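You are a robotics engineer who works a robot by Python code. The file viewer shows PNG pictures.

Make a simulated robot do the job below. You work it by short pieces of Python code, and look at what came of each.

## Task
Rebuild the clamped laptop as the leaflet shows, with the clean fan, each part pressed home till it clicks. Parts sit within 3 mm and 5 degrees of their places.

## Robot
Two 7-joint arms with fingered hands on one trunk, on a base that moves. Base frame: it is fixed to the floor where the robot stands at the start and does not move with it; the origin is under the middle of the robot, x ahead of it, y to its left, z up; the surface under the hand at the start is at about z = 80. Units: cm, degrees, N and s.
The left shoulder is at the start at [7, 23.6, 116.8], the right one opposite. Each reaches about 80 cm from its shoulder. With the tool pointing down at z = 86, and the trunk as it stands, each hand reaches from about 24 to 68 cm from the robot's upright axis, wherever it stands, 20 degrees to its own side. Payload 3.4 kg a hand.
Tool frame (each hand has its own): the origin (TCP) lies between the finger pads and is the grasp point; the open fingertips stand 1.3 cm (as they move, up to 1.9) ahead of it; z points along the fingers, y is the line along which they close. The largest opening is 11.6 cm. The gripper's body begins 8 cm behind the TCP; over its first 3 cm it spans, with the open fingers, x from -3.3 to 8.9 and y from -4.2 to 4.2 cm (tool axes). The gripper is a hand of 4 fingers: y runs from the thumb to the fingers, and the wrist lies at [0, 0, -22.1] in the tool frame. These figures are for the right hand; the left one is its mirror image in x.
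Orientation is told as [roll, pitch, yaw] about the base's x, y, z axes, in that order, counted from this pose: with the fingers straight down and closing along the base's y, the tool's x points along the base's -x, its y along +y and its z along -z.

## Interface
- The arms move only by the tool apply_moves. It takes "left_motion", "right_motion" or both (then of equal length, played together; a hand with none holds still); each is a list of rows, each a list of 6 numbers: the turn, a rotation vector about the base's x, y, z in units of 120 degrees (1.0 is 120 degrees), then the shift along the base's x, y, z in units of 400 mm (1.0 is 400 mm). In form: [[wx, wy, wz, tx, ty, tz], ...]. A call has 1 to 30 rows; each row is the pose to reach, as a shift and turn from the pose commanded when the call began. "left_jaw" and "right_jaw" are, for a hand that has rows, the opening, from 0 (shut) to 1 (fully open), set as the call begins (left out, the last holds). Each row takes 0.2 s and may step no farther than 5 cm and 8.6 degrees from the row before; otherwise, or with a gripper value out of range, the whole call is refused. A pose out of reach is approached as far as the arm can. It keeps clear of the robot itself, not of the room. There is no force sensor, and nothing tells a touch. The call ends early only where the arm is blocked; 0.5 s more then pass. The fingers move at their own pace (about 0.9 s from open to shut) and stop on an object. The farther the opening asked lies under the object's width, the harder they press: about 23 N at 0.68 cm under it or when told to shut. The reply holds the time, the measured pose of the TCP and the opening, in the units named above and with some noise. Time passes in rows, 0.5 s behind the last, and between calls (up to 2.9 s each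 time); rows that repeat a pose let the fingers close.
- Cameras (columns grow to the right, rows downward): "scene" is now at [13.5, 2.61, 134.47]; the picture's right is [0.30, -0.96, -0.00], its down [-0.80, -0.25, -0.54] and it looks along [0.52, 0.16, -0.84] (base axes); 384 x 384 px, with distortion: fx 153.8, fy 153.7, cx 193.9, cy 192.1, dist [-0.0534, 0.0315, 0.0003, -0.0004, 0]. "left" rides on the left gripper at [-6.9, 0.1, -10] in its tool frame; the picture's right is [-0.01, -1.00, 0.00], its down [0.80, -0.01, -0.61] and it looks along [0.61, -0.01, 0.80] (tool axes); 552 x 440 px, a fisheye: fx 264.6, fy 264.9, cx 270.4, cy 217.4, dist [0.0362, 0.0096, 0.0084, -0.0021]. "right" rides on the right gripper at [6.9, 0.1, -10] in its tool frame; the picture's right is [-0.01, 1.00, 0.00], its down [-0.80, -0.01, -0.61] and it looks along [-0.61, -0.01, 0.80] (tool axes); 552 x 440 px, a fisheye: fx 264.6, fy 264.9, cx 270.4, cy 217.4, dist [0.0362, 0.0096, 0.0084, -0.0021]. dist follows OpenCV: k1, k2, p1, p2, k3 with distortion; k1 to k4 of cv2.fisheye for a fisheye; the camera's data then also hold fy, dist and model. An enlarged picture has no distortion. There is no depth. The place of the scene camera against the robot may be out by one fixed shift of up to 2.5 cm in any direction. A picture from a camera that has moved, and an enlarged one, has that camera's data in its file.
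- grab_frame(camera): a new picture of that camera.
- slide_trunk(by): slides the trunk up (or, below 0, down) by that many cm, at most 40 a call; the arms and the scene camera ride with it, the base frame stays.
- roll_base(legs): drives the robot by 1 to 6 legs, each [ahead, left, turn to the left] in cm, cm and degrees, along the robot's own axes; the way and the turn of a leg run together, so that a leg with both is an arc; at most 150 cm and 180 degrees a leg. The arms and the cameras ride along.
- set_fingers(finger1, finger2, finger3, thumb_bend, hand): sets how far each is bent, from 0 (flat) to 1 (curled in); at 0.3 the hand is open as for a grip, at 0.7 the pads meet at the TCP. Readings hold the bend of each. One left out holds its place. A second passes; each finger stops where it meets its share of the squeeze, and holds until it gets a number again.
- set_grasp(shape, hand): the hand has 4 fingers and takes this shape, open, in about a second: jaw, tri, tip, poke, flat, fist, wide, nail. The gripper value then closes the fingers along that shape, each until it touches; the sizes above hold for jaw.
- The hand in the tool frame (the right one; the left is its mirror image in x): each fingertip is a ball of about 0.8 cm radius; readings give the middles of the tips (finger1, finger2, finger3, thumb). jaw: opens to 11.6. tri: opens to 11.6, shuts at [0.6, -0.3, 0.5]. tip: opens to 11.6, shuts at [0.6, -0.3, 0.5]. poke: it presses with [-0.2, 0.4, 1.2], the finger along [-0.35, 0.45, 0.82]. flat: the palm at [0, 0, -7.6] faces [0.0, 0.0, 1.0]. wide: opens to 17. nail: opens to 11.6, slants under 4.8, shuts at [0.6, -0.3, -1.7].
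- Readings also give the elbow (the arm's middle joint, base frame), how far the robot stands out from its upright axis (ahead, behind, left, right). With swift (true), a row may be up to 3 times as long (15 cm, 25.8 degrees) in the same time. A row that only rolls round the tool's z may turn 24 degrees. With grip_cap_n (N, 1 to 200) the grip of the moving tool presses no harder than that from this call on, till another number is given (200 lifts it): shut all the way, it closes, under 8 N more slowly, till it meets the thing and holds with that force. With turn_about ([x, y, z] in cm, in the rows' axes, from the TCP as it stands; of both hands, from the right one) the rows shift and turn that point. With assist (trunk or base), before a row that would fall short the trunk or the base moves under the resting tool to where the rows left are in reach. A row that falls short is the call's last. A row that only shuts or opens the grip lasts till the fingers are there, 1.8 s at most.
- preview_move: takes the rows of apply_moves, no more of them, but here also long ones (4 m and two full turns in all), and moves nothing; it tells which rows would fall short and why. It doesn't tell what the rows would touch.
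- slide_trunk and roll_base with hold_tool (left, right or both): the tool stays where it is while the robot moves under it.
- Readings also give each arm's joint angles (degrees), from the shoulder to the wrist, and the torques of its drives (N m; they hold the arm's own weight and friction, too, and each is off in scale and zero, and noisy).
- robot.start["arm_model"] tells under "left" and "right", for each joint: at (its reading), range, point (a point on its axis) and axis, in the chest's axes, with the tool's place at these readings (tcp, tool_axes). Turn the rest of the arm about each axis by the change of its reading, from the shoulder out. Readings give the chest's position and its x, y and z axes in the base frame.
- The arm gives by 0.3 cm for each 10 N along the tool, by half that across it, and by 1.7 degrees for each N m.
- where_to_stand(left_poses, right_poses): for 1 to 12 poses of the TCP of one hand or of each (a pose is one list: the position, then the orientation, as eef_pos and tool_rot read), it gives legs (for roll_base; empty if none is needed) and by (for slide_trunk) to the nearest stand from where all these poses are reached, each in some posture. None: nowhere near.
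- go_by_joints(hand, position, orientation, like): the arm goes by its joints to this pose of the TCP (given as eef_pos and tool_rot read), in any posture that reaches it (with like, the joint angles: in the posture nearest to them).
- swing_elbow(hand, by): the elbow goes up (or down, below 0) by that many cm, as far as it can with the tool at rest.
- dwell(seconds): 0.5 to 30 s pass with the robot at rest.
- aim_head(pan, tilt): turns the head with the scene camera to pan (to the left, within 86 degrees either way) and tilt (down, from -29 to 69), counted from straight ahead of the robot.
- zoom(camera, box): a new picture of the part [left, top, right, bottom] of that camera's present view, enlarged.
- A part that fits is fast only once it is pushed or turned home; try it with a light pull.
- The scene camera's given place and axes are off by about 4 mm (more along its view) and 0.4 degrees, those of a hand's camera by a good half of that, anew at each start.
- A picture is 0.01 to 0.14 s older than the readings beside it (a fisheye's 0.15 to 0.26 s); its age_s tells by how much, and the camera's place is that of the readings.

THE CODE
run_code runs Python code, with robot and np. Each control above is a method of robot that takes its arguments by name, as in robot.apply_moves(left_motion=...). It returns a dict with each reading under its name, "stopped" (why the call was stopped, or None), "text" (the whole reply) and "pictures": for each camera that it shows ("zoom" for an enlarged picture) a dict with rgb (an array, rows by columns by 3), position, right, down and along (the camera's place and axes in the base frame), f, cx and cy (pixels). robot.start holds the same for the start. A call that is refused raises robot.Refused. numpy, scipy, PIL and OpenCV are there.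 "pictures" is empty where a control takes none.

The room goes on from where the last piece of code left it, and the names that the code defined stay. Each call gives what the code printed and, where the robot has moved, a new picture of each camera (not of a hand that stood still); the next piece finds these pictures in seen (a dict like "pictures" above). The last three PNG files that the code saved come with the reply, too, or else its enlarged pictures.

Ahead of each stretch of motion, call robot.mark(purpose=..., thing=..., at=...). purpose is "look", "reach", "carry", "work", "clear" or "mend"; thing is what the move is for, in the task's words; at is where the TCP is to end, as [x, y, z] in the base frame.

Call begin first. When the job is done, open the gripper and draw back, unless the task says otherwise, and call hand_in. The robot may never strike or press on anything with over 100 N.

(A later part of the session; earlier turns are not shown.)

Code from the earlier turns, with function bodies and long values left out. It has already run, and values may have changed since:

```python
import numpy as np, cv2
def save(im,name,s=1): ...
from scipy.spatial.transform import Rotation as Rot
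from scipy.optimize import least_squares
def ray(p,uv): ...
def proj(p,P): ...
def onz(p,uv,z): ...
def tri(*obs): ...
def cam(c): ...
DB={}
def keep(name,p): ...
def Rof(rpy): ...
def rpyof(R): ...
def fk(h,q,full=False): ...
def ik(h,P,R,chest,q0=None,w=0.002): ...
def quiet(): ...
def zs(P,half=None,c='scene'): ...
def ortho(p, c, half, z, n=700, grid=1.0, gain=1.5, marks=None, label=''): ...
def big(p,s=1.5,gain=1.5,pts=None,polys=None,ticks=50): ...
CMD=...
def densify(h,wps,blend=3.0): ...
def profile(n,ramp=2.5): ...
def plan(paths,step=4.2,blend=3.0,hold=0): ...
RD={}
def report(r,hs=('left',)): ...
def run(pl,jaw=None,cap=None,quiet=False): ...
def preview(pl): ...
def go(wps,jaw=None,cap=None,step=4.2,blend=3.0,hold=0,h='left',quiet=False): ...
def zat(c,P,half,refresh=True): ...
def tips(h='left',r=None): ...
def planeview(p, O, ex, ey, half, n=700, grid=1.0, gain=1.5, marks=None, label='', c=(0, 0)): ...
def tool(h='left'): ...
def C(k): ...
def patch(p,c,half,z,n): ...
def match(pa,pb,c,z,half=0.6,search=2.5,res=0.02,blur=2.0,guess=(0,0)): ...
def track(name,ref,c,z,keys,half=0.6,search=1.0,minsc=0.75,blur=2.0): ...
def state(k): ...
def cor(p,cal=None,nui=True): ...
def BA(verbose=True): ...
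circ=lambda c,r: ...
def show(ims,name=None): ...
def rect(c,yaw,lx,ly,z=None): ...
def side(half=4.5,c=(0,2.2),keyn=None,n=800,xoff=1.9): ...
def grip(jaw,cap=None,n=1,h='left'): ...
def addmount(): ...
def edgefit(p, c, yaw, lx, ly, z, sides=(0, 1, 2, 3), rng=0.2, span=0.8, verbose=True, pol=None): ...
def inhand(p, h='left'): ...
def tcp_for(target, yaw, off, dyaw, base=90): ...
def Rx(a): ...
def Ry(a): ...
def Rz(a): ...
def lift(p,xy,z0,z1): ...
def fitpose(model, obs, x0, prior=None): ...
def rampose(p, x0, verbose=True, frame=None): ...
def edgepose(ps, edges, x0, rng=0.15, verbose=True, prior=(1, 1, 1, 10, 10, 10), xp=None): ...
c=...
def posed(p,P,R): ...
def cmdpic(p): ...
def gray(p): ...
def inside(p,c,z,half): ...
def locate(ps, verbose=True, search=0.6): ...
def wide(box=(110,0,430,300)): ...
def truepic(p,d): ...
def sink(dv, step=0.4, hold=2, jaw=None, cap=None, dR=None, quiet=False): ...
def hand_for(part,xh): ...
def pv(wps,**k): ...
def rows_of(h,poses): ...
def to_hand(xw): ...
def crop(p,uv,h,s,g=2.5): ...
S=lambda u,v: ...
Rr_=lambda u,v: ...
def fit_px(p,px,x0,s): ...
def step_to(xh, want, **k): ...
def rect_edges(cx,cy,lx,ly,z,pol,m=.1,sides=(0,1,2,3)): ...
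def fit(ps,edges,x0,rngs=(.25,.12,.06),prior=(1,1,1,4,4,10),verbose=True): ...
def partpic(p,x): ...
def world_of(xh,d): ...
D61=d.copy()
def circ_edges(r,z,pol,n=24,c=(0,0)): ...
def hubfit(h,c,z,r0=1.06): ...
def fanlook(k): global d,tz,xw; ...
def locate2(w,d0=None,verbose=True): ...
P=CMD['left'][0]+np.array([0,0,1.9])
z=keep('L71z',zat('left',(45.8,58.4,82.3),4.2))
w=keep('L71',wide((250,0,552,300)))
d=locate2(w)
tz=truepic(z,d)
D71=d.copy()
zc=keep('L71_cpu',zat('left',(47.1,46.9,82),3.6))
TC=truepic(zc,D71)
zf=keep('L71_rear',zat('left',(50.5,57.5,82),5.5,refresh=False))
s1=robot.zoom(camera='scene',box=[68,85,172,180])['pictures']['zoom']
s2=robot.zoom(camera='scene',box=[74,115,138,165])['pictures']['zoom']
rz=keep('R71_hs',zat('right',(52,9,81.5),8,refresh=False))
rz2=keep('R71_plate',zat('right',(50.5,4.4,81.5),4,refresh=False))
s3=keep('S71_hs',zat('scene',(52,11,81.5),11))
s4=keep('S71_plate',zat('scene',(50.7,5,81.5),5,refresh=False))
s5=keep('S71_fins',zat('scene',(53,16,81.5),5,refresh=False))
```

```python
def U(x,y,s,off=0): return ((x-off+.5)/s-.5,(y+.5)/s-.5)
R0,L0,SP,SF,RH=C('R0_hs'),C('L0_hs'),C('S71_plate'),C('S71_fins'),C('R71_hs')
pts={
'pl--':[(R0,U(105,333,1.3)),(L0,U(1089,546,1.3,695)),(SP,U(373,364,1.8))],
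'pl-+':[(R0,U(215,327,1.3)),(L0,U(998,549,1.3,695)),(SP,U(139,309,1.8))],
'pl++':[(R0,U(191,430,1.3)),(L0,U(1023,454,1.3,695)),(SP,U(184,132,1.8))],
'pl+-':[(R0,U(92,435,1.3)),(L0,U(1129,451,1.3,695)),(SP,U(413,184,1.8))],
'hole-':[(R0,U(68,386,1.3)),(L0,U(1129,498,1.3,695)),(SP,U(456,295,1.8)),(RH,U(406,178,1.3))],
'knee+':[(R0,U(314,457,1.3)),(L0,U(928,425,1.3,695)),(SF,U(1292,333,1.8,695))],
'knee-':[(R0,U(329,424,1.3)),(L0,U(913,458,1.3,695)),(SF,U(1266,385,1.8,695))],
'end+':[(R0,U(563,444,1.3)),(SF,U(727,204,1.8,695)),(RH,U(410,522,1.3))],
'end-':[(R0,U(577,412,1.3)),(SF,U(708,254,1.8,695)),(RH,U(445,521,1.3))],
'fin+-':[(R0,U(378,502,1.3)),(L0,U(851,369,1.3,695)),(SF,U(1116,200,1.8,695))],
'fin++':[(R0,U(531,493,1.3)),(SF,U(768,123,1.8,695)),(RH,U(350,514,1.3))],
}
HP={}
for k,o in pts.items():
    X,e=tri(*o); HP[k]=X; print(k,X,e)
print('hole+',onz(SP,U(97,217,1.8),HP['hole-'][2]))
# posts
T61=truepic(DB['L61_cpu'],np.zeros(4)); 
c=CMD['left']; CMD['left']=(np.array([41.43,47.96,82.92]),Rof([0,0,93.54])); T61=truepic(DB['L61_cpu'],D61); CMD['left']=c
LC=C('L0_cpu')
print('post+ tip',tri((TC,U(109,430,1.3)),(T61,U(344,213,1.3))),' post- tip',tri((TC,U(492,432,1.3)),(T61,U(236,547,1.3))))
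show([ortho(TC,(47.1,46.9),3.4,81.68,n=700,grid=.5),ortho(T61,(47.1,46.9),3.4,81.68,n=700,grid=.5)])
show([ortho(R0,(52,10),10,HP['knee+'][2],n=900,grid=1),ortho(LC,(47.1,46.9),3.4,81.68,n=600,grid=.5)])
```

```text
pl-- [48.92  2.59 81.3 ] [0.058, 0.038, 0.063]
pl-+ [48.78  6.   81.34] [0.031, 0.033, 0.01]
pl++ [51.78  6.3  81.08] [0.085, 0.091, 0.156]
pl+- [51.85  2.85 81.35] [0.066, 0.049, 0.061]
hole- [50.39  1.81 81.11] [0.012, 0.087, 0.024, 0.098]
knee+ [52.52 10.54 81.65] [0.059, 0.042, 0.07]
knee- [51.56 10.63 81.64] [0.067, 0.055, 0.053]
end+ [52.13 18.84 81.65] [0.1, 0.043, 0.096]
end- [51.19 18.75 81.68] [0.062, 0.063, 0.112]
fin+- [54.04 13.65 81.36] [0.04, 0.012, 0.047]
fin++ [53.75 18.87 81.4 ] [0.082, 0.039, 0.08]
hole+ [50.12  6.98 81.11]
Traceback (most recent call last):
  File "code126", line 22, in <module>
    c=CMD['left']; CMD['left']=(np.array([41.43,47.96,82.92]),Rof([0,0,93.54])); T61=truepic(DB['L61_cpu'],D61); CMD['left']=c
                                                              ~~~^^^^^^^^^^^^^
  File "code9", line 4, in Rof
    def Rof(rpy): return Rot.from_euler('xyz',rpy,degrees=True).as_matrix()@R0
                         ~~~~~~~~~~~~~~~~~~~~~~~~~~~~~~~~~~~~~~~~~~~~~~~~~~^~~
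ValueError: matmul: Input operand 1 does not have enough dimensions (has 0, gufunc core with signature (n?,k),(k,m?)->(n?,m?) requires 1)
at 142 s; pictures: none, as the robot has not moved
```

```python
PR0=R0; R0=np.diag([-1.,1,-1]); print(rpyof(CMD['left'][1]),CMD['left'][0])
import types,builtins
def names(co):
    s=set(co.co_names)
    for c_ in co.co_consts:
        if isinstance(c_,types.CodeType): s|=names(c_)
    return s
used=set()
for k,f in list(globals().items()):
    if isinstance(f,types.FunctionType) and f.__code__.co_filename.startswith('code'): used|=names(f.__code__)
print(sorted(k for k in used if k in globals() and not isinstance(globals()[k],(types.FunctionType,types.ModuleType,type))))
T61=posed(DB['L61_cpu'],np.array([41.43,47.96,82.92])+D61[:3],Rz(D61[3])@Rof([0,0,93.54]))
LC=C('L0_cpu')
print('post+ tip',tri((TC,U(109,430,1.3)),(T61,U(344,213,1.3))),' post- tip',tri((TC,U(492,432,1.3)),(T61,U(236,547,1.3))))
show([ortho(TC,(47.1,46.9),3.4,81.68,n=700,grid=.5),ortho(T61,(47.1,46.9),3.4,81.68,n=700,grid=.5)])
show([ortho(PR0,(52,10),10,HP['knee+'][2],n=900,grid=1),ortho(LC,(47.1,46.9),3.4,81.68,n=600,grid=.5)])
```

```text
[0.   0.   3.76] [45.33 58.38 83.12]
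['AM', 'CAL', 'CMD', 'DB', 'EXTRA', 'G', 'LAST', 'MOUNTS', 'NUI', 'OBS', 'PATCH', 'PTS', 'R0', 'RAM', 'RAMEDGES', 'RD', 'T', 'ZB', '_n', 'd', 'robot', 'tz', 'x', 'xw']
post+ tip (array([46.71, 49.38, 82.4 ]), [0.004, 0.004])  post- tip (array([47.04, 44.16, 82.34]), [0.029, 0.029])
at 142 s; pictures: v095.png, v096.png
```

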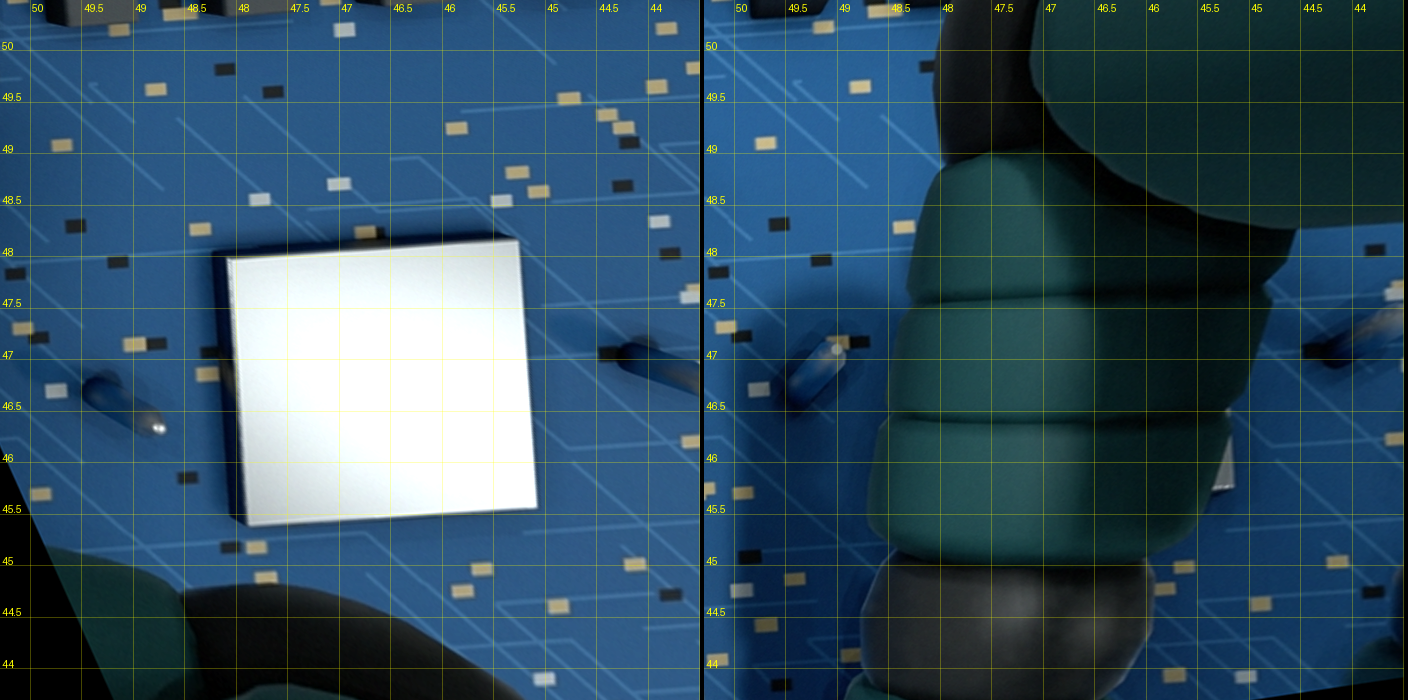

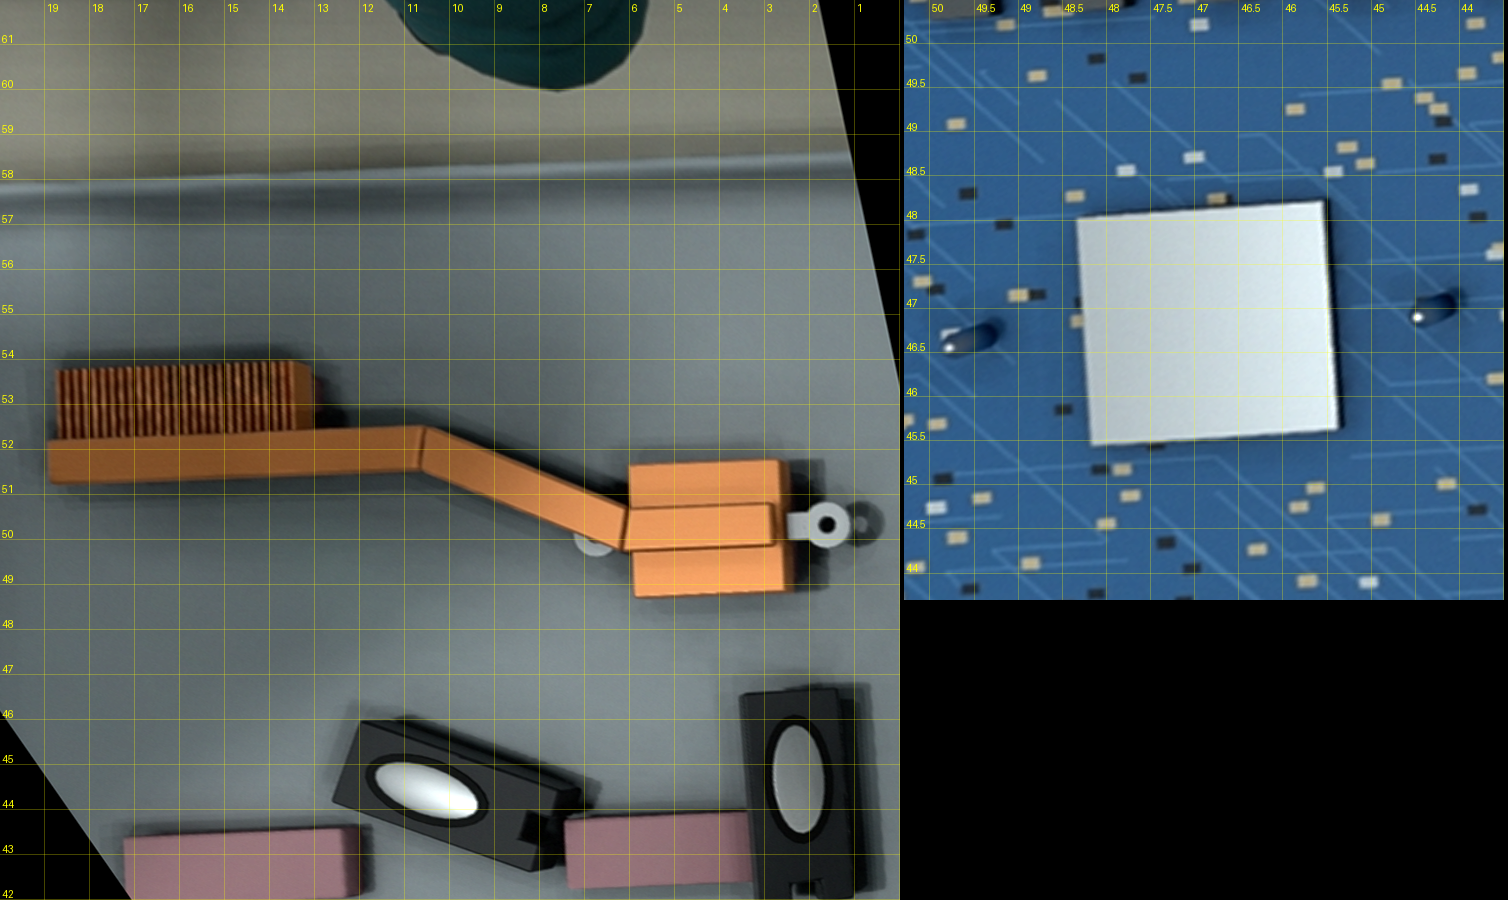

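```python
P_,R_=tool()
zn=keep('L71_nails',zat('left',P_+R_@np.array([1.9,0,-.8]),2.0))
print(RD['left_fingertips'],RD['left_width'])
show([big(zn,1.3,gain=2.5),big(DB['R54'],1.3,gain=2.5)])
show([big(DB[k],.9,gain=2.5) for k in ('R4','R5','R6')])
show([big(DB[k],.9,gain=2.5) for k in ('R29','R31','R33')])
```

```text
[[-1.98, 1.38, -1.72], [1.93, 1.23, -1.64], [1.91, -1.29, -1.7], [-1.88, -1.52, -1.68]] 1.15
at 142 s; pictures: v097.png, v098.png, v099.png
```

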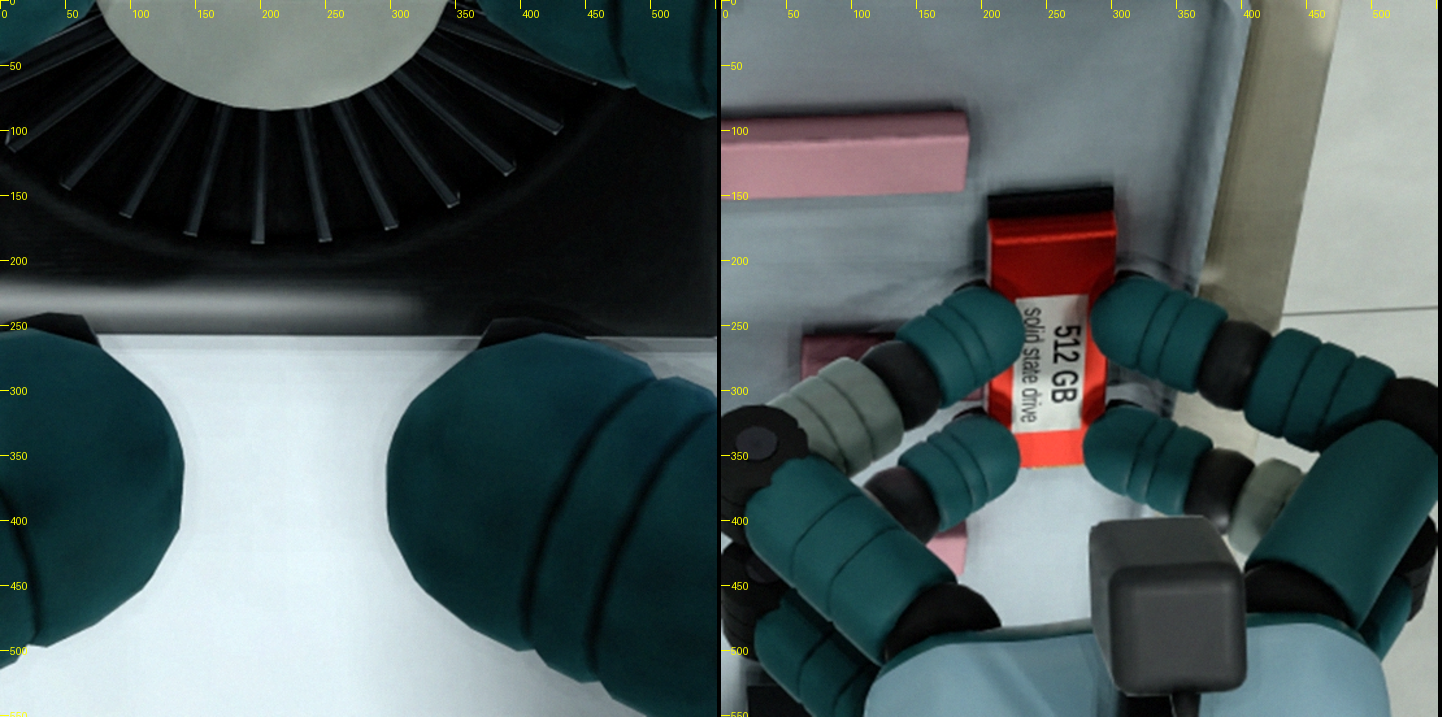

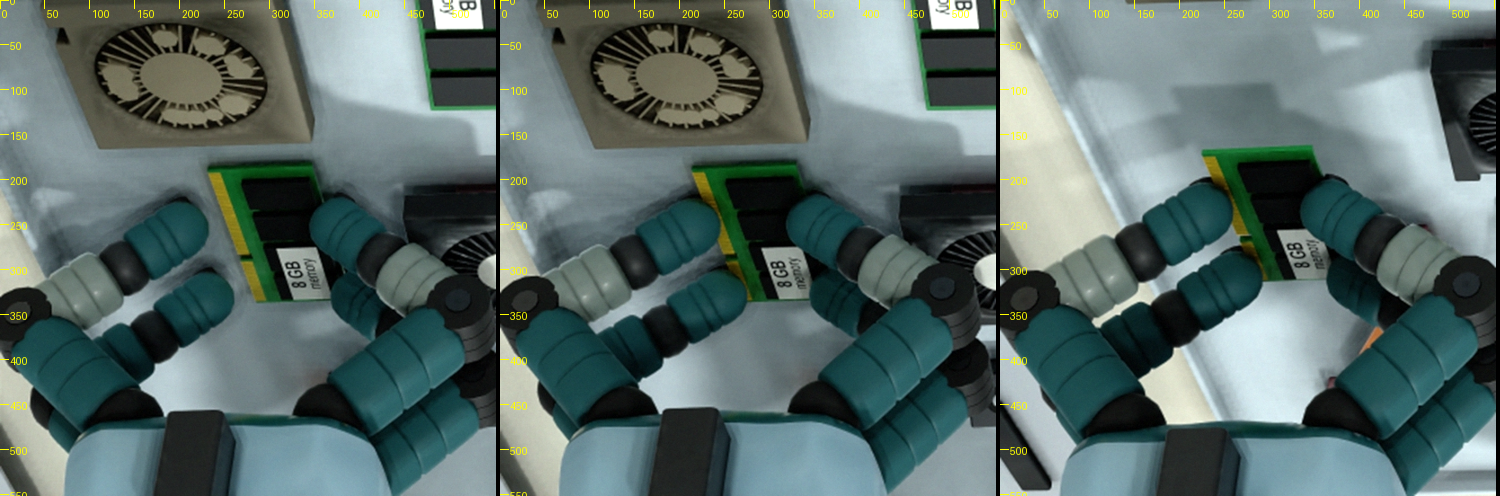

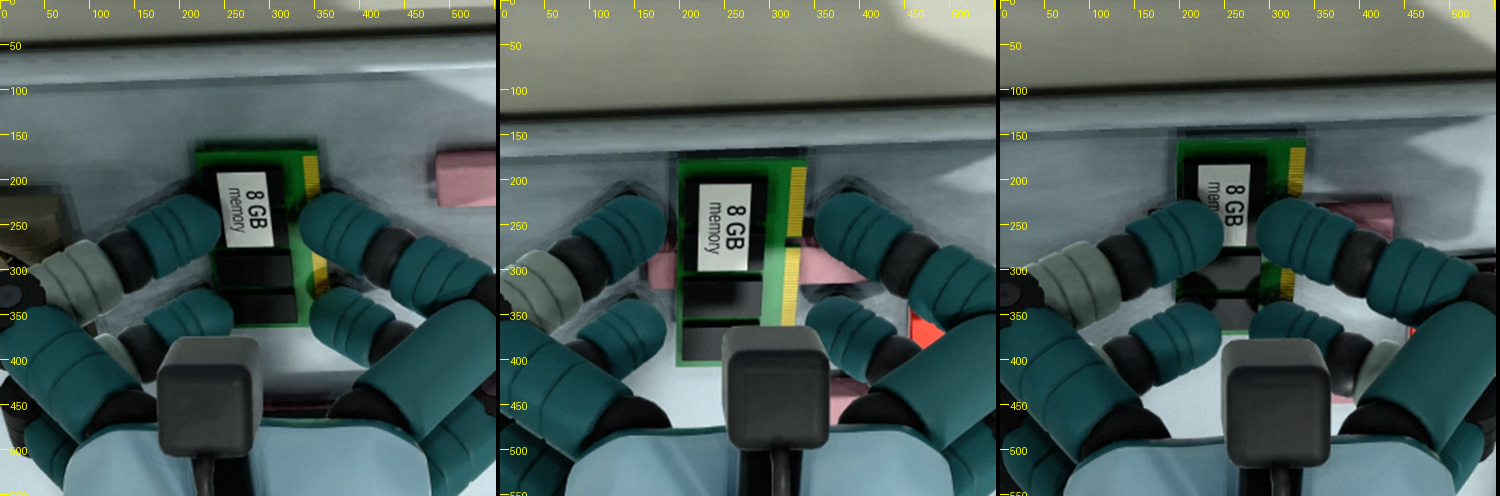

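```python
def comp(a,b):
    Ra=Rot.from_euler('xyz',a[3:],degrees=True); Rb=Rot.from_euler('xyz',b[3:],degrees=True)
    return np.r_[np.array(a[:3])+Ra.apply(b[:3]),(Ra*Rb).as_euler('xyz',degrees=True)]
def inv(a):
    Ra=Rot.from_euler('xyz',a[3:],degrees=True).inv(); return np.r_[-Ra.apply(a[:3]),Ra.as_euler('xyz',degrees=True)]
HS=np.array([50.27,4.40,81.65,0,0,2.7])      # origin: between the holes, at the height of the pipe's top
HG=np.array([1.08,4.01,0,0,0,-25.])          # grip frame in the part
P,R=hand_for(comp(HS,HG),np.array([-.13,0,.78-3.5,0,0,0])); print(P,rpyof(R))
P0=CMD['left'][0]
pl=plan({'left':[(P0+[0.3,-2,4.5],[0,0,8]),(P+[-1,5,3.5],[0,0,64]),(P,R)]},step=4.2,blend=3.0,hold=3)
preview(pl)
robot.mark(purpose='reach',thing='heatsink',at=[float(v) for v in P])
r=run(pl,{'left':3.8},cap=20)
cam('left'); w=keep('L72',wide((130,0,410,330)))
za=keep('L72a',zat('left',(50.3,4.4,81.3),3.6,refresh=False)); zb=keep('L72b',zat('left',(52,10,81.6),3.6,refresh=False))
show([big(w,1.3),big(za,1.3)])
```

```text
[51.28  8.41 84.37] [ 0.   0.  67.7]
18 rows: every row is in reach
left fingertips at the last pose, as now bent (base frame): [[50.9, 10.5, 86.1], [49.5, 6.9, 86.1], [51.4, 6.1, 86.1], [53.0, 9.6, 86.1]]
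left t 146.4 stopped None pos [51.17, 8.19, 84.45] rot [0.3, -0.1, 67.9] w 3.84 | err [-0.11 -0.22  0.08]
   tips [[-1.94, 2.58, -1.6], [1.86, 2.56, -1.63], [1.85, -2.6, -1.6], [-1.89, -2.59, -1.59]] bend [0.61, 0.61, 0.61, 0.48]
   q [76.7, 34.2, -93.5, 107.9, -103.8, 83.1, 52.8] tq [7.62, -0.77, 7.15, 0.42, -0.08, -0.04, -0.04]
at 146 s; pictures: scene, left, v100.png
```

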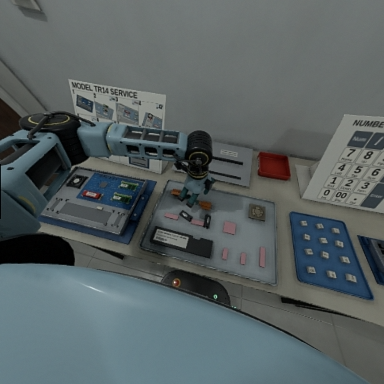

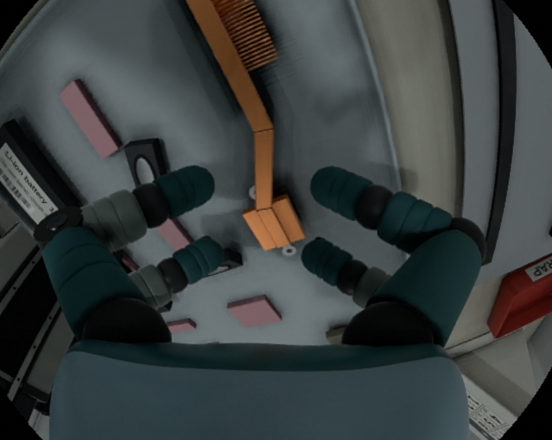

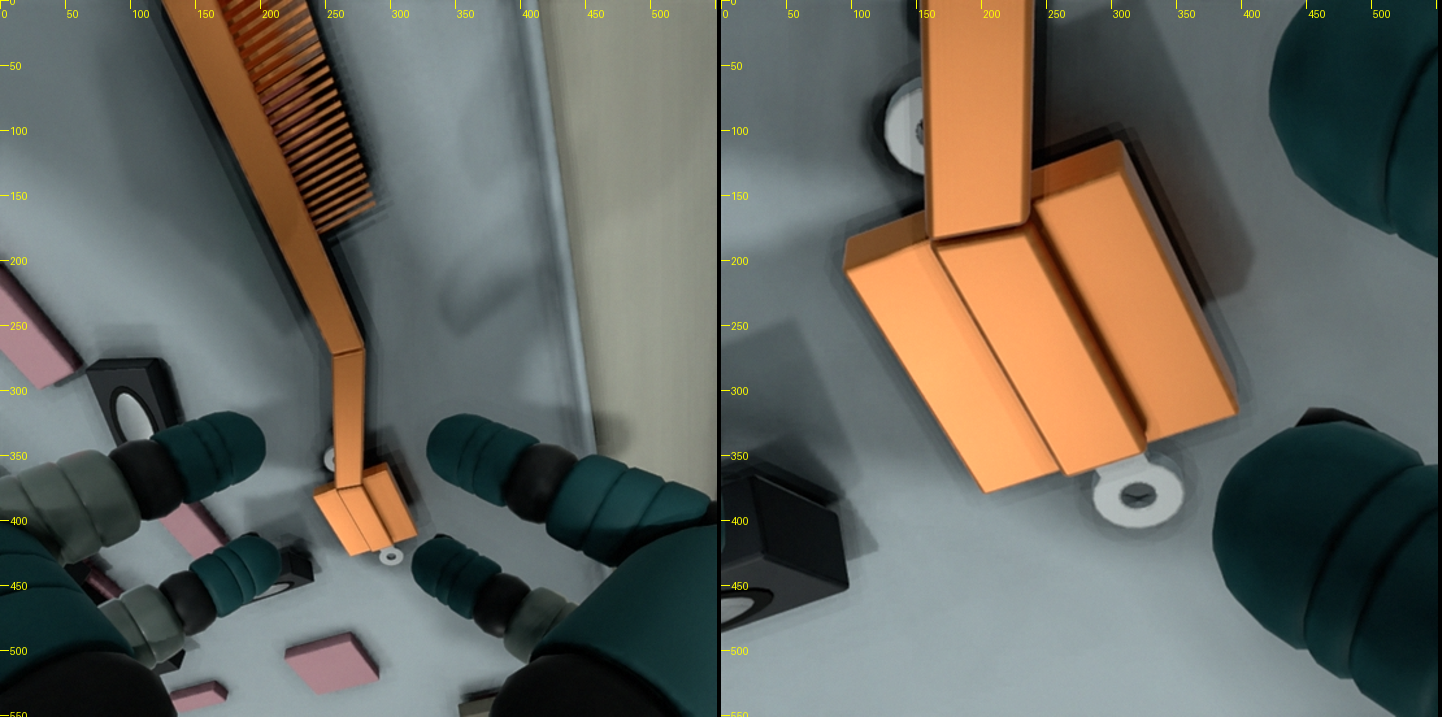

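```python
zc=keep('L72c',zat('left',(52.7,15,81.6),4,refresh=False))
xh=to_hand(HS); print(xh)
ha,hb,hc=[inhand(DB[k]) for k in('L72a','L72b','L72c')]
pa,pb,pc=[partpic(q,xh) for q in(ha,hb,hc)]
show([ortho(pa,(0,0),3.5,-.54,n=700,grid=.5,gain=1.2,label='lug'),ortho(pa,(0,0),3.5,-.32,n=700,grid=.5,gain=1.2,label='plate')])
show([ortho(pa,(0,0),3.5,0,n=700,grid=.5,gain=1.2,label='pipe'),ortho(pb,(1.5,5.8),3.5,0,n=700,grid=.5,label='pipe')])
show([ortho(pc,(2.5,10.8),4,0,n=800,grid=.5,label='pipe'),big(zc,1.3)])
```

```text
[ 0.59 -4.09 -2.72  0.    0.   25.  ]
at 146 s; pictures: v101.png, v102.png, v103.png
```

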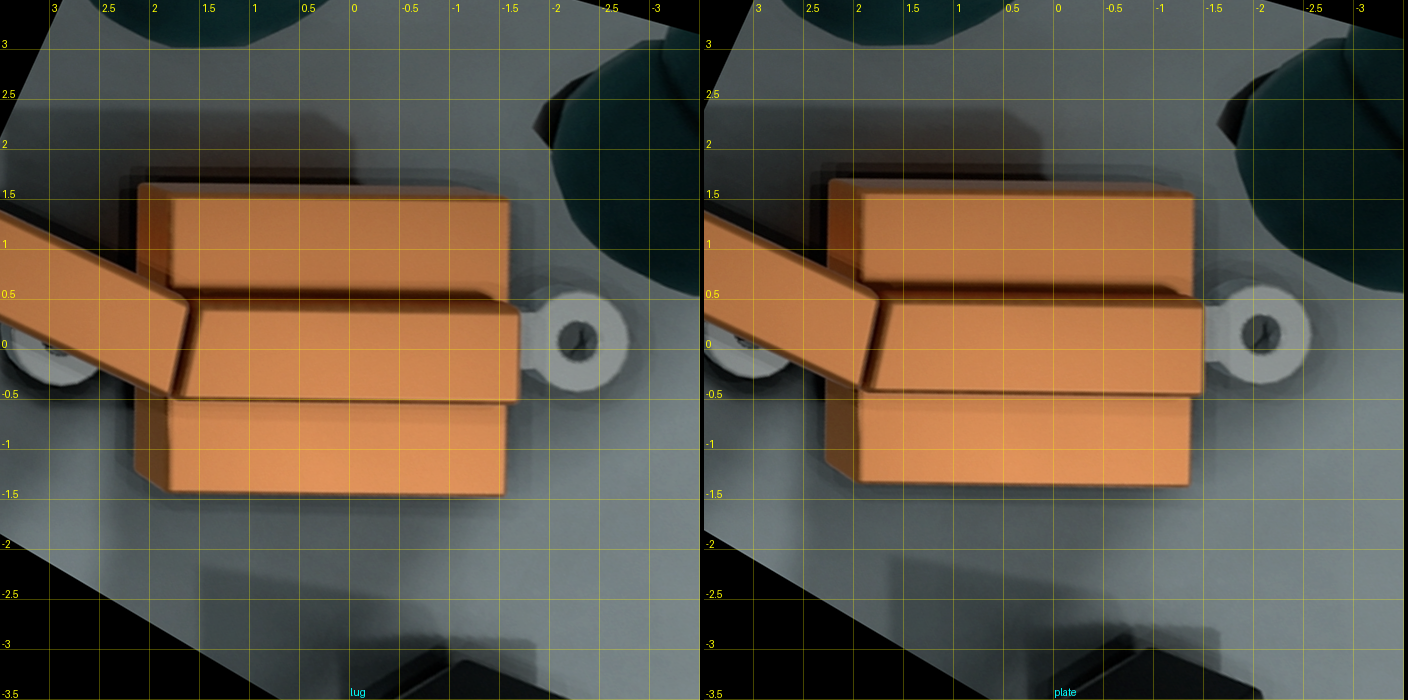

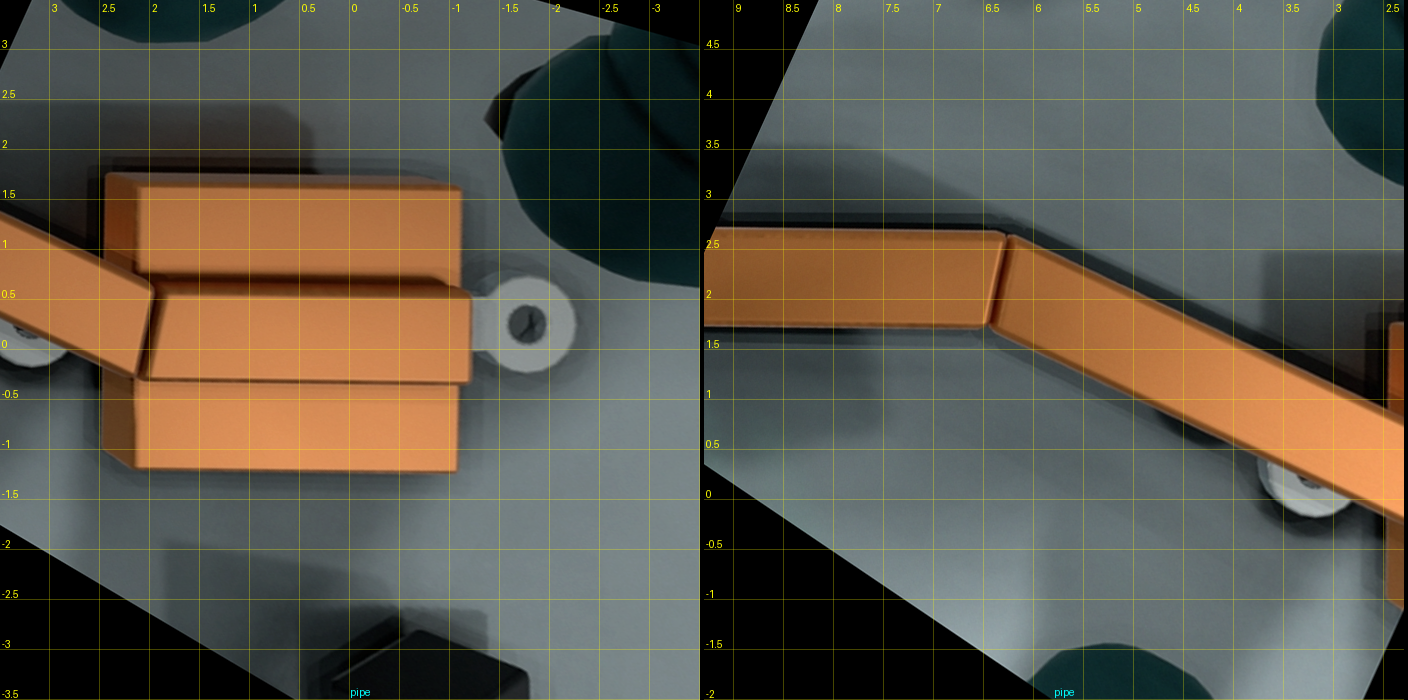

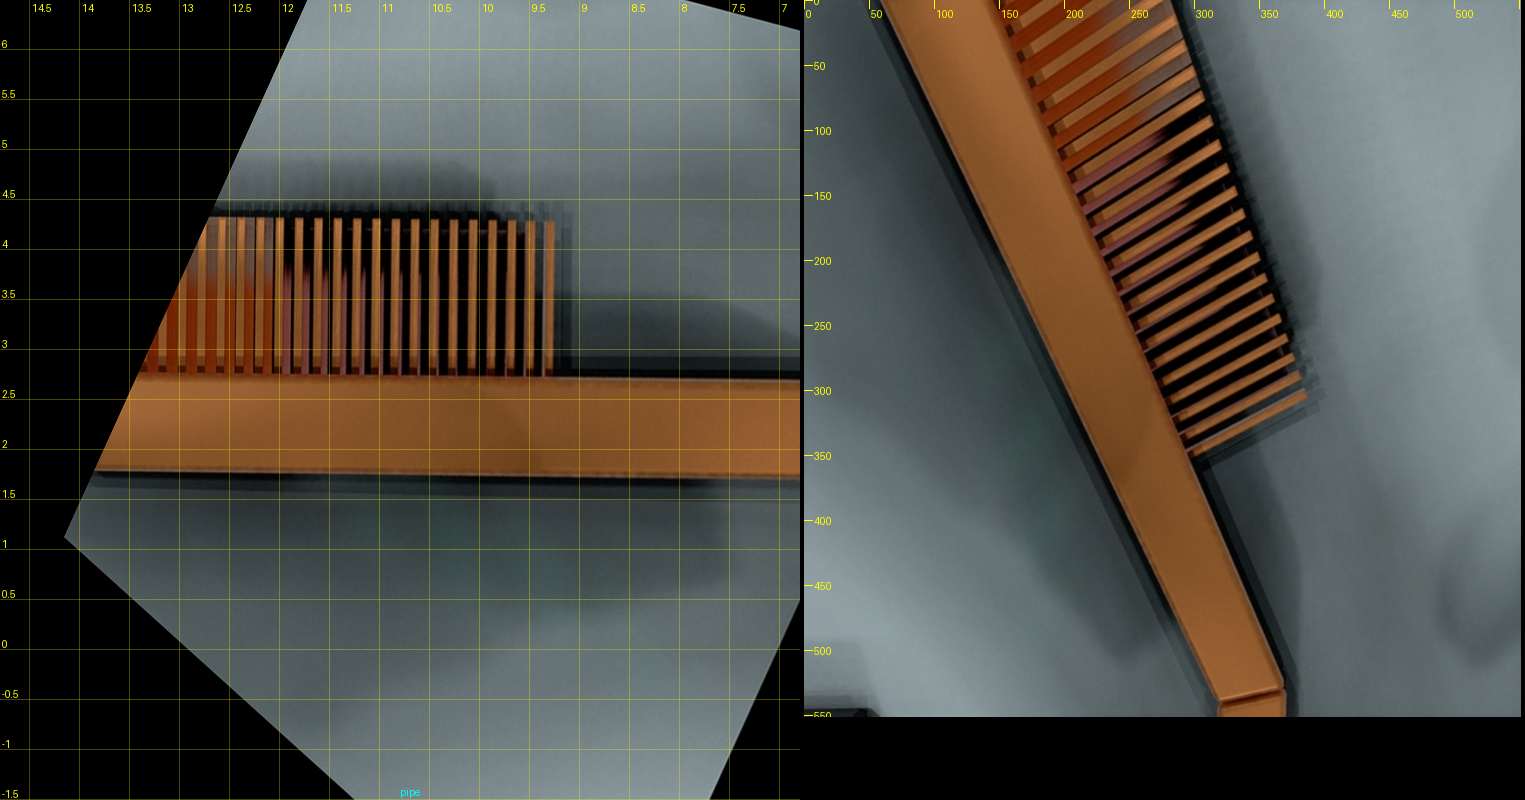

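```python
ORG=(1,0,-1)
def seg_edges(A,B,w,z,m0=.15,m1=.15,zr=None):
    A=np.array(A,float);B=np.array(B,float); t=(B-A)/np.linalg.norm(B-A); n=np.array([-t[1],t[0]]); a=A+t*m0; b=B-t*m1
    zr=z if zr is None else zr
    return [(np.r_[a-n*w/2,zr],np.r_[b-n*w/2,zr],ORG),(np.r_[b+n*w/2,z],np.r_[a+n*w/2,z],ORG)]
KN=(2.03,6.14); J1=(0,1.72)
E_jog=seg_edges(J1,KN,.96,-.1,m0=1.6,m1=.2)
E_str=seg_edges(KN,(2.03,9.0),.96,-.1,zr=-.2)+[seg_edges((2.03,9.0),(2.03,13.2),.96,-.1)[1]]
E_plate=[((-1.47,1.55,-.34),(-1.47,-1.55,-.34),ORG),((-1.35,-1.675,-.34),(-.6,-1.675,-.34),ORG),((.6,-1.675,-.34),(1.35,-1.675,-.34),ORG)]
def arc(c,r,z,a0,a1,pol,n=8):
    a=np.radians(np.linspace(a0,a1,n+1)); P=[(c[0]+r*np.cos(t),c[1]+r*np.sin(t),z) for t in a]
    return [(P[i],P[i+1],pol) for i in range(n)]
E_lug=arc((0,-2.6),.505,-.54,160,380,1,10)+arc((0,2.6),.505,-.54,150,230,1,4)
x0=comp(xh,np.array([.11,.30,0,0,0,-.65])); cpos=ha['position']; x0[:3]=cpos+(x0[:3]-cpos)*1.009; print(x0)
XH=fit([ha],E_plate+E_lug,x0,rngs=(.12,.08,.05),prior=(1,1,1,.2,.2,3))
XH2=fit([hb,hc],E_jog+E_str,XH,rngs=(.12,.08,.05),prior=(1,1,.02,.2,.2,3))
def hsdraw(x):
    t=np.array(KN)-J1; t/=np.linalg.norm(t)
    k=np.tan(np.arctan2(t[0],t[1])/2)*.48
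    pipe=[(-.48,-1.4,0),(.48,-1.4,0),(.48,J1[1]-k,0),(KN[0]+.48,KN[1]-k,0),(KN[0]+.48,14.4,0),(KN[0]-.48,14.4,0),(KN[0]-.48,KN[1]+k,0),(-.48,J1[1]+k,0)]
    out=[pipe,rect((0,0),0,2.94,3.35,-.32),[(2.51,9.1,-.32),(4.1,9.1,-.32),(4.1,14.3,-.32),(2.51,14.3,-.32)]]
    for y in(-2.6,2.6):
        for r_ in(.2,.505): out.append([(r_*np.cos(a),y+r_*np.sin(a),-.54) for a in np.linspace(0,2*np.pi,20)])
    R=Rot.from_euler('xyz',x[3:],degrees=True); return [R.apply(np.array(o,float))+x[:3] for o in out]
show([big(q,1.0,gain=1.2,polys=hsdraw(XH)) for q in(ha,hb,hc)])
print('grip frame in hand',comp(XH,HG))
```

```text
[ 0.56 -3.87 -2.83  0.    0.   24.35]
pose [ 0.57 -3.83 -2.78  0.05  0.   24.29] n 79 median mm 0.05 inl 1.00
pose [ 0.57 -3.89 -2.77  0.1  -0.01 24.39] n 174 median mm 0.05 inl 1.00
grip frame in hand [-0.1   0.27 -2.77  0.05  0.02 -0.71]
at 146 s; pictures: v104.png
```

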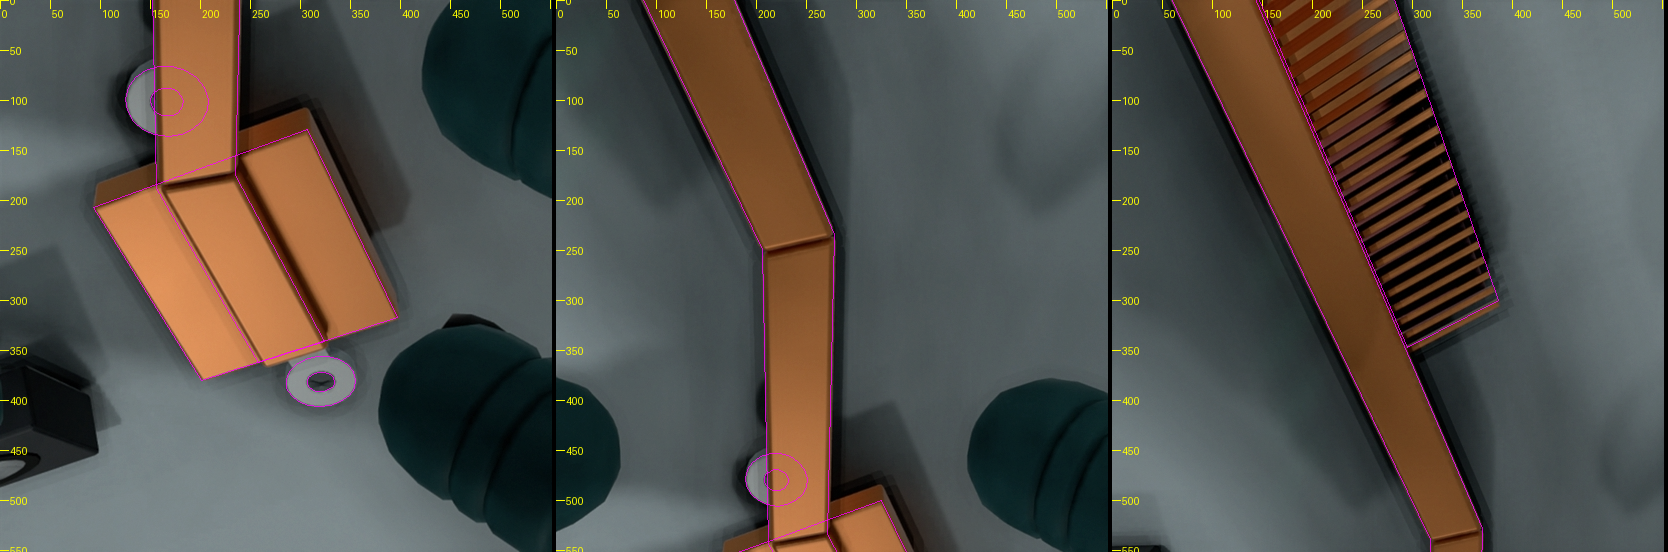

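```python
REFH=[partpic(q,XH) for q in(ha,hb,hc)]
g=comp(XH,HG); P,R=step_to(g,np.array([-.13,0,.78,0,0,0]))
P=P+[0,0,-.03]
print(P,rpyof(R))
robot.mark(purpose='reach',thing='heatsink',at=[float(v) for v in P])
r=go([(P,R)],step=1.2,hold=3,jaw=.9,cap=20)
def hslook(k,x0,sideview=True):
    cam('left'); Pp,Rr=tool(); Rw=Rr@Rof([0,0,90]).T
    zb=keep(k+'b',zat('left',Pp+Rw@np.array([0,1.2,.7]),3.2,refresh=False)); zc=keep(k+'c',zat('left',Pp+Rw@np.array([-.6,5.6,.6]),3.2,refresh=False))
    hb,hc=inhand(zb),inhand(zc)
    return hb,hc
hb,hc=hslook('L73',None)
x0=comp(np.array([-.13,0,.78,0,0,0]),inv(HG))
ims=[big(q,1.0,gain=1.5,polys=hsdraw(x0)) for q in(hb,hc)]
show(ims+[side(half=4,c=(0,1.0),keyn='R73',n=552)])
```

```text
[51.41  8.65 80.79] [ 0.02 -0.05 66.99]
left t 148.1 stopped None pos [51.25, 8.51, 80.82] rot [0.3, 0.0, 67.4] w 0.92 | err [-0.16 -0.14  0.03]
   tips [[-1.93, 1.21, -1.67], [1.88, 1.35, -1.76], [1.82, -1.36, -1.77], [-1.93, -1.33, -1.79]] bend [0.72, 0.72, 0.72, 0.48]
   q [73.4, 33.5, -95.9, 105.1, -107.4, 79.5, 51.3] tq [7.95, -0.85, 7.0, 1.08, -0.09, 0.05, 0.03]
at 148 s; pictures: scene, left, v105.png
```

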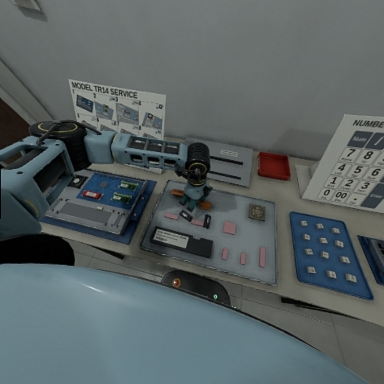

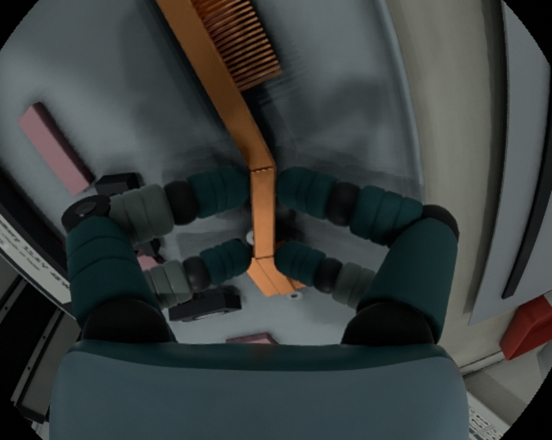

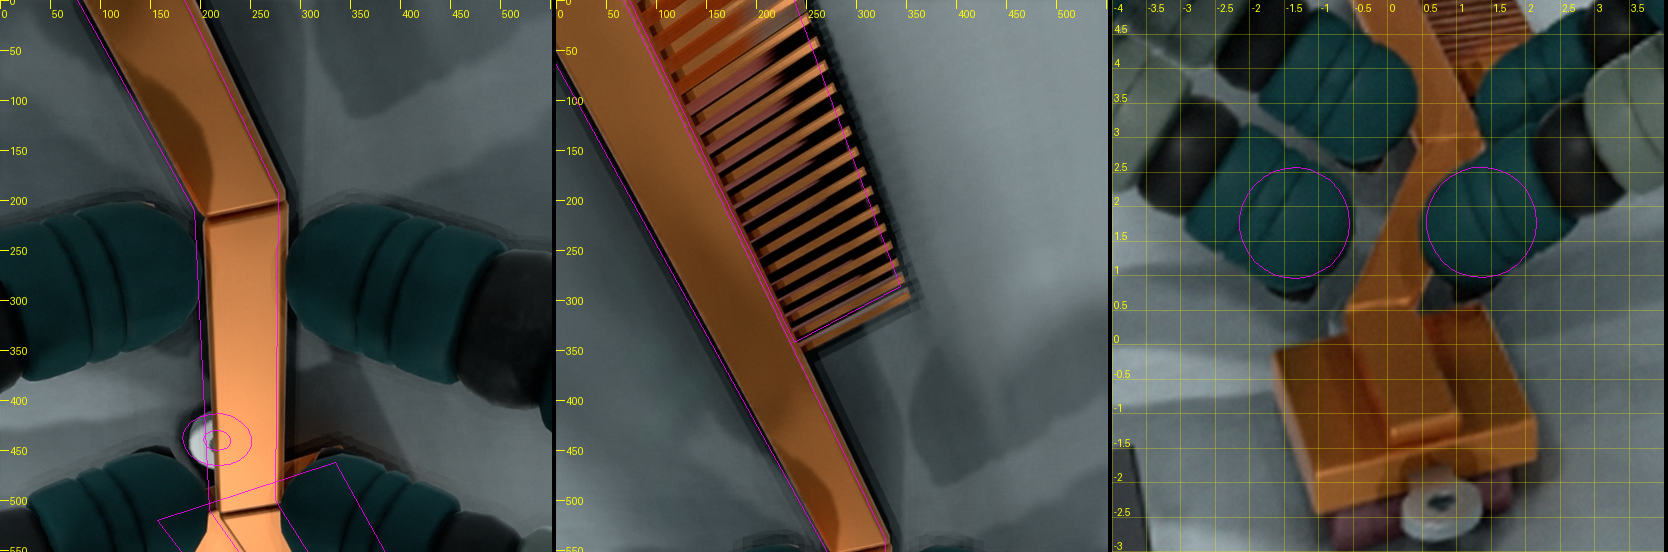

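```python
def hspics(k):
    cam('left'); Pp,Rr=tool(); Rw=Rr@Rof([0,0,90]).T
    out=[]
    for s,c,hf in(('a',(.6,-4.5,.4),3.2),('b',(0,1.2,.7),3.2),('c',(-.6,5.6,.6),3.2)):
        out.append(inhand(keep(k+s,zat('left',Pp+Rw@np.array(c),hf,refresh=False))))
    return out
E_fin=[((2.7,9.06,-.32),(4.0,9.06,-.32),ORG)]
E_knee=[((1.7,6.23,0),(2.35,6.09,0),1)]
E_far=[((-1.47,.2,-.34),(-1.47,-1.55,-.34),ORG),((-1.35,-1.675,-.34),(-.6,-1.675,-.34),ORG)]+arc((0,-2.6),.505,-.54,180,290,1,6)
E_jog2=seg_edges(J1,KN,.96,-.1,m0=1.6,m1=1.7)
def mfit(pe,x0,prior=(1,1,1,3,3,3),rngs=(.2,.1,.05),verbose=True):
    # several pictures, each with its own edges
    x=np.array(x0,float)
    for rg in rngs:
        R=Rot.from_euler('xyz',x[3:],degrees=True).as_matrix(); M=[];Dv=[];O=[];I=[]
        for pi,(p,edges) in enumerate(pe):
            g=cv2.GaussianBlur(np.ascontiguousarray(p['rgb']).astype(np.float32),(0,0),0.8)
            for A,B,pol in edges:
                A=np.array(A,float);B=np.array(B,float); L=np.linalg.norm(B-A); t=(B-A)/L; n=np.cross([0,0,1.],t); n/=np.linalg.norm(n)
                m=max(2,int(L/0.1)); Q=A+np.linspace(0,1,m)[:,None]*(B-A); ds=np.arange(-rg,rg+1e-9,.004)
                W=(Q[:,None,:]+ds[None,:,None]*n).reshape(-1,3)@R.T+x[:3]
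                uv=proj(p,W).reshape(m,len(ds),2).astype(np.float32); V=cv2.remap(g,uv[...,0],uv[...,1],cv2.INTER_LINEAR)
                V=cv2.GaussianBlur(V,(0,0),sigmaX=2.5,sigmaY=0.8); Gd=np.gradient(V,axis=1)
                Gg=np.linalg.norm(Gd,axis=2) if np.isscalar(pol) and pol==0 else (Gd@np.array(pol,float) if not np.isscalar(pol) else pol*Gd.sum(2))
                for i in range(m):
                    j=np.argmax(Gg[i])
                    if 0<j<len(ds)-1 and Gg[i,j]>0.15 and (uv[i]>2).all() and (uv[i]<p['rgb'].shape[0]-3).all():
                        o,dd=ray(p,uv[i,j].astype(float)); M.append(np.r_[Q[i],t]);Dv.append(dd);O.append(o);I.append(pi)
        M,Dv,O,I=map(np.array,(M,Dv,O,I))
        def e(y):
            R=Rot.from_euler('xyz',y[3:],degrees=True).as_matrix(); Qw=M[:,:3]@R.T+y[:3]; tw=M[:,3:]@R.T; nn=np.cross(tw,Dv); nn/=np.linalg.norm(nn,axis=1)[:,None]
            return np.sum((Qw-O)*nn,1)
        s=least_squares(lambda y:np.r_[e(y)/0.015,(y-x0)/np.array(prior)*3],x,loss='soft_l1'); x=s.x; ee=e(x)
    if verbose: print('pose',x,'n',np.bincount(I),'median mm %.2f'%(10*np.median(np.abs(ee))),'inl %.2f'%np.mean(np.abs(ee)<.03))
    return x
def hsfit(ps,x0,**k): return mfit([(ps[0],E_far),(ps[1],E_jog2+E_str),(ps[2],E_str+E_fin+[((4.1,9.3,-.32),(4.1,9.31,-.32),ORG)])],x0,**k)
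xr=hsfit([ha,inhand(DB['L72b']),inhand(DB['L72c'])],XH,prior=(1,1,1,.3,.3,3)); print('reference',XH)
ps=hspics('L73')
x1=hsfit(ps,x0+[.08,0,0,0,0,0],prior=(1,1,1,.3,.3,3)); print('grip frame',comp(x1,HG))
show([big(q,1.0,gain=1.5,polys=hsdraw(x1)) for q in ps])
```

```text
pose [ 0.57 -3.86 -2.78  0.64 -0.03 24.36] n [ 36  83 102] median mm 0.03 inl 1.00
reference [ 0.57 -3.83 -2.78  0.05  0.   24.29]
pose [ 0.67 -3.98  0.98  0.07  0.   25.25] n [36 70 95] median mm 0.14 inl 0.98
grip frame [-0.06  0.11  0.99  0.06  0.03  0.25]
at 148 s; pictures: v106.png
```

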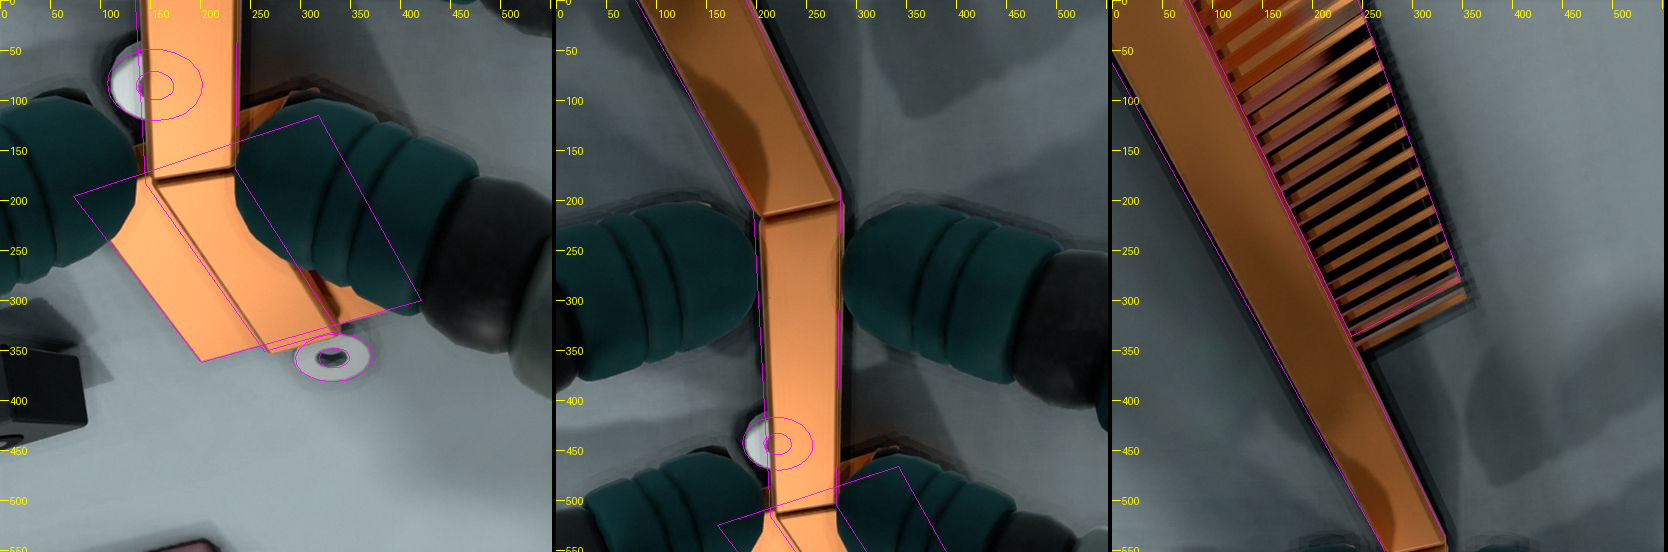

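```python
x1=hsfit(ps,x1+[.08,-.17,-.15,0,0,0],prior=(1,1,1,.3,.3,3),rngs=(.09,.07,.05)); print('grip frame',comp(x1,HG))
show([big(q,1.0,gain=1.5,polys=hsdraw(x1)) for q in ps])
```

```text
pose [ 0.67 -4.17  0.86  0.44 -0.02 24.85] n [36 74 96] median mm 0.03 inl 1.00
grip frame [-0.03 -0.07  0.89  0.4   0.17 -0.15]
at 148 s; pictures: v107.png
```

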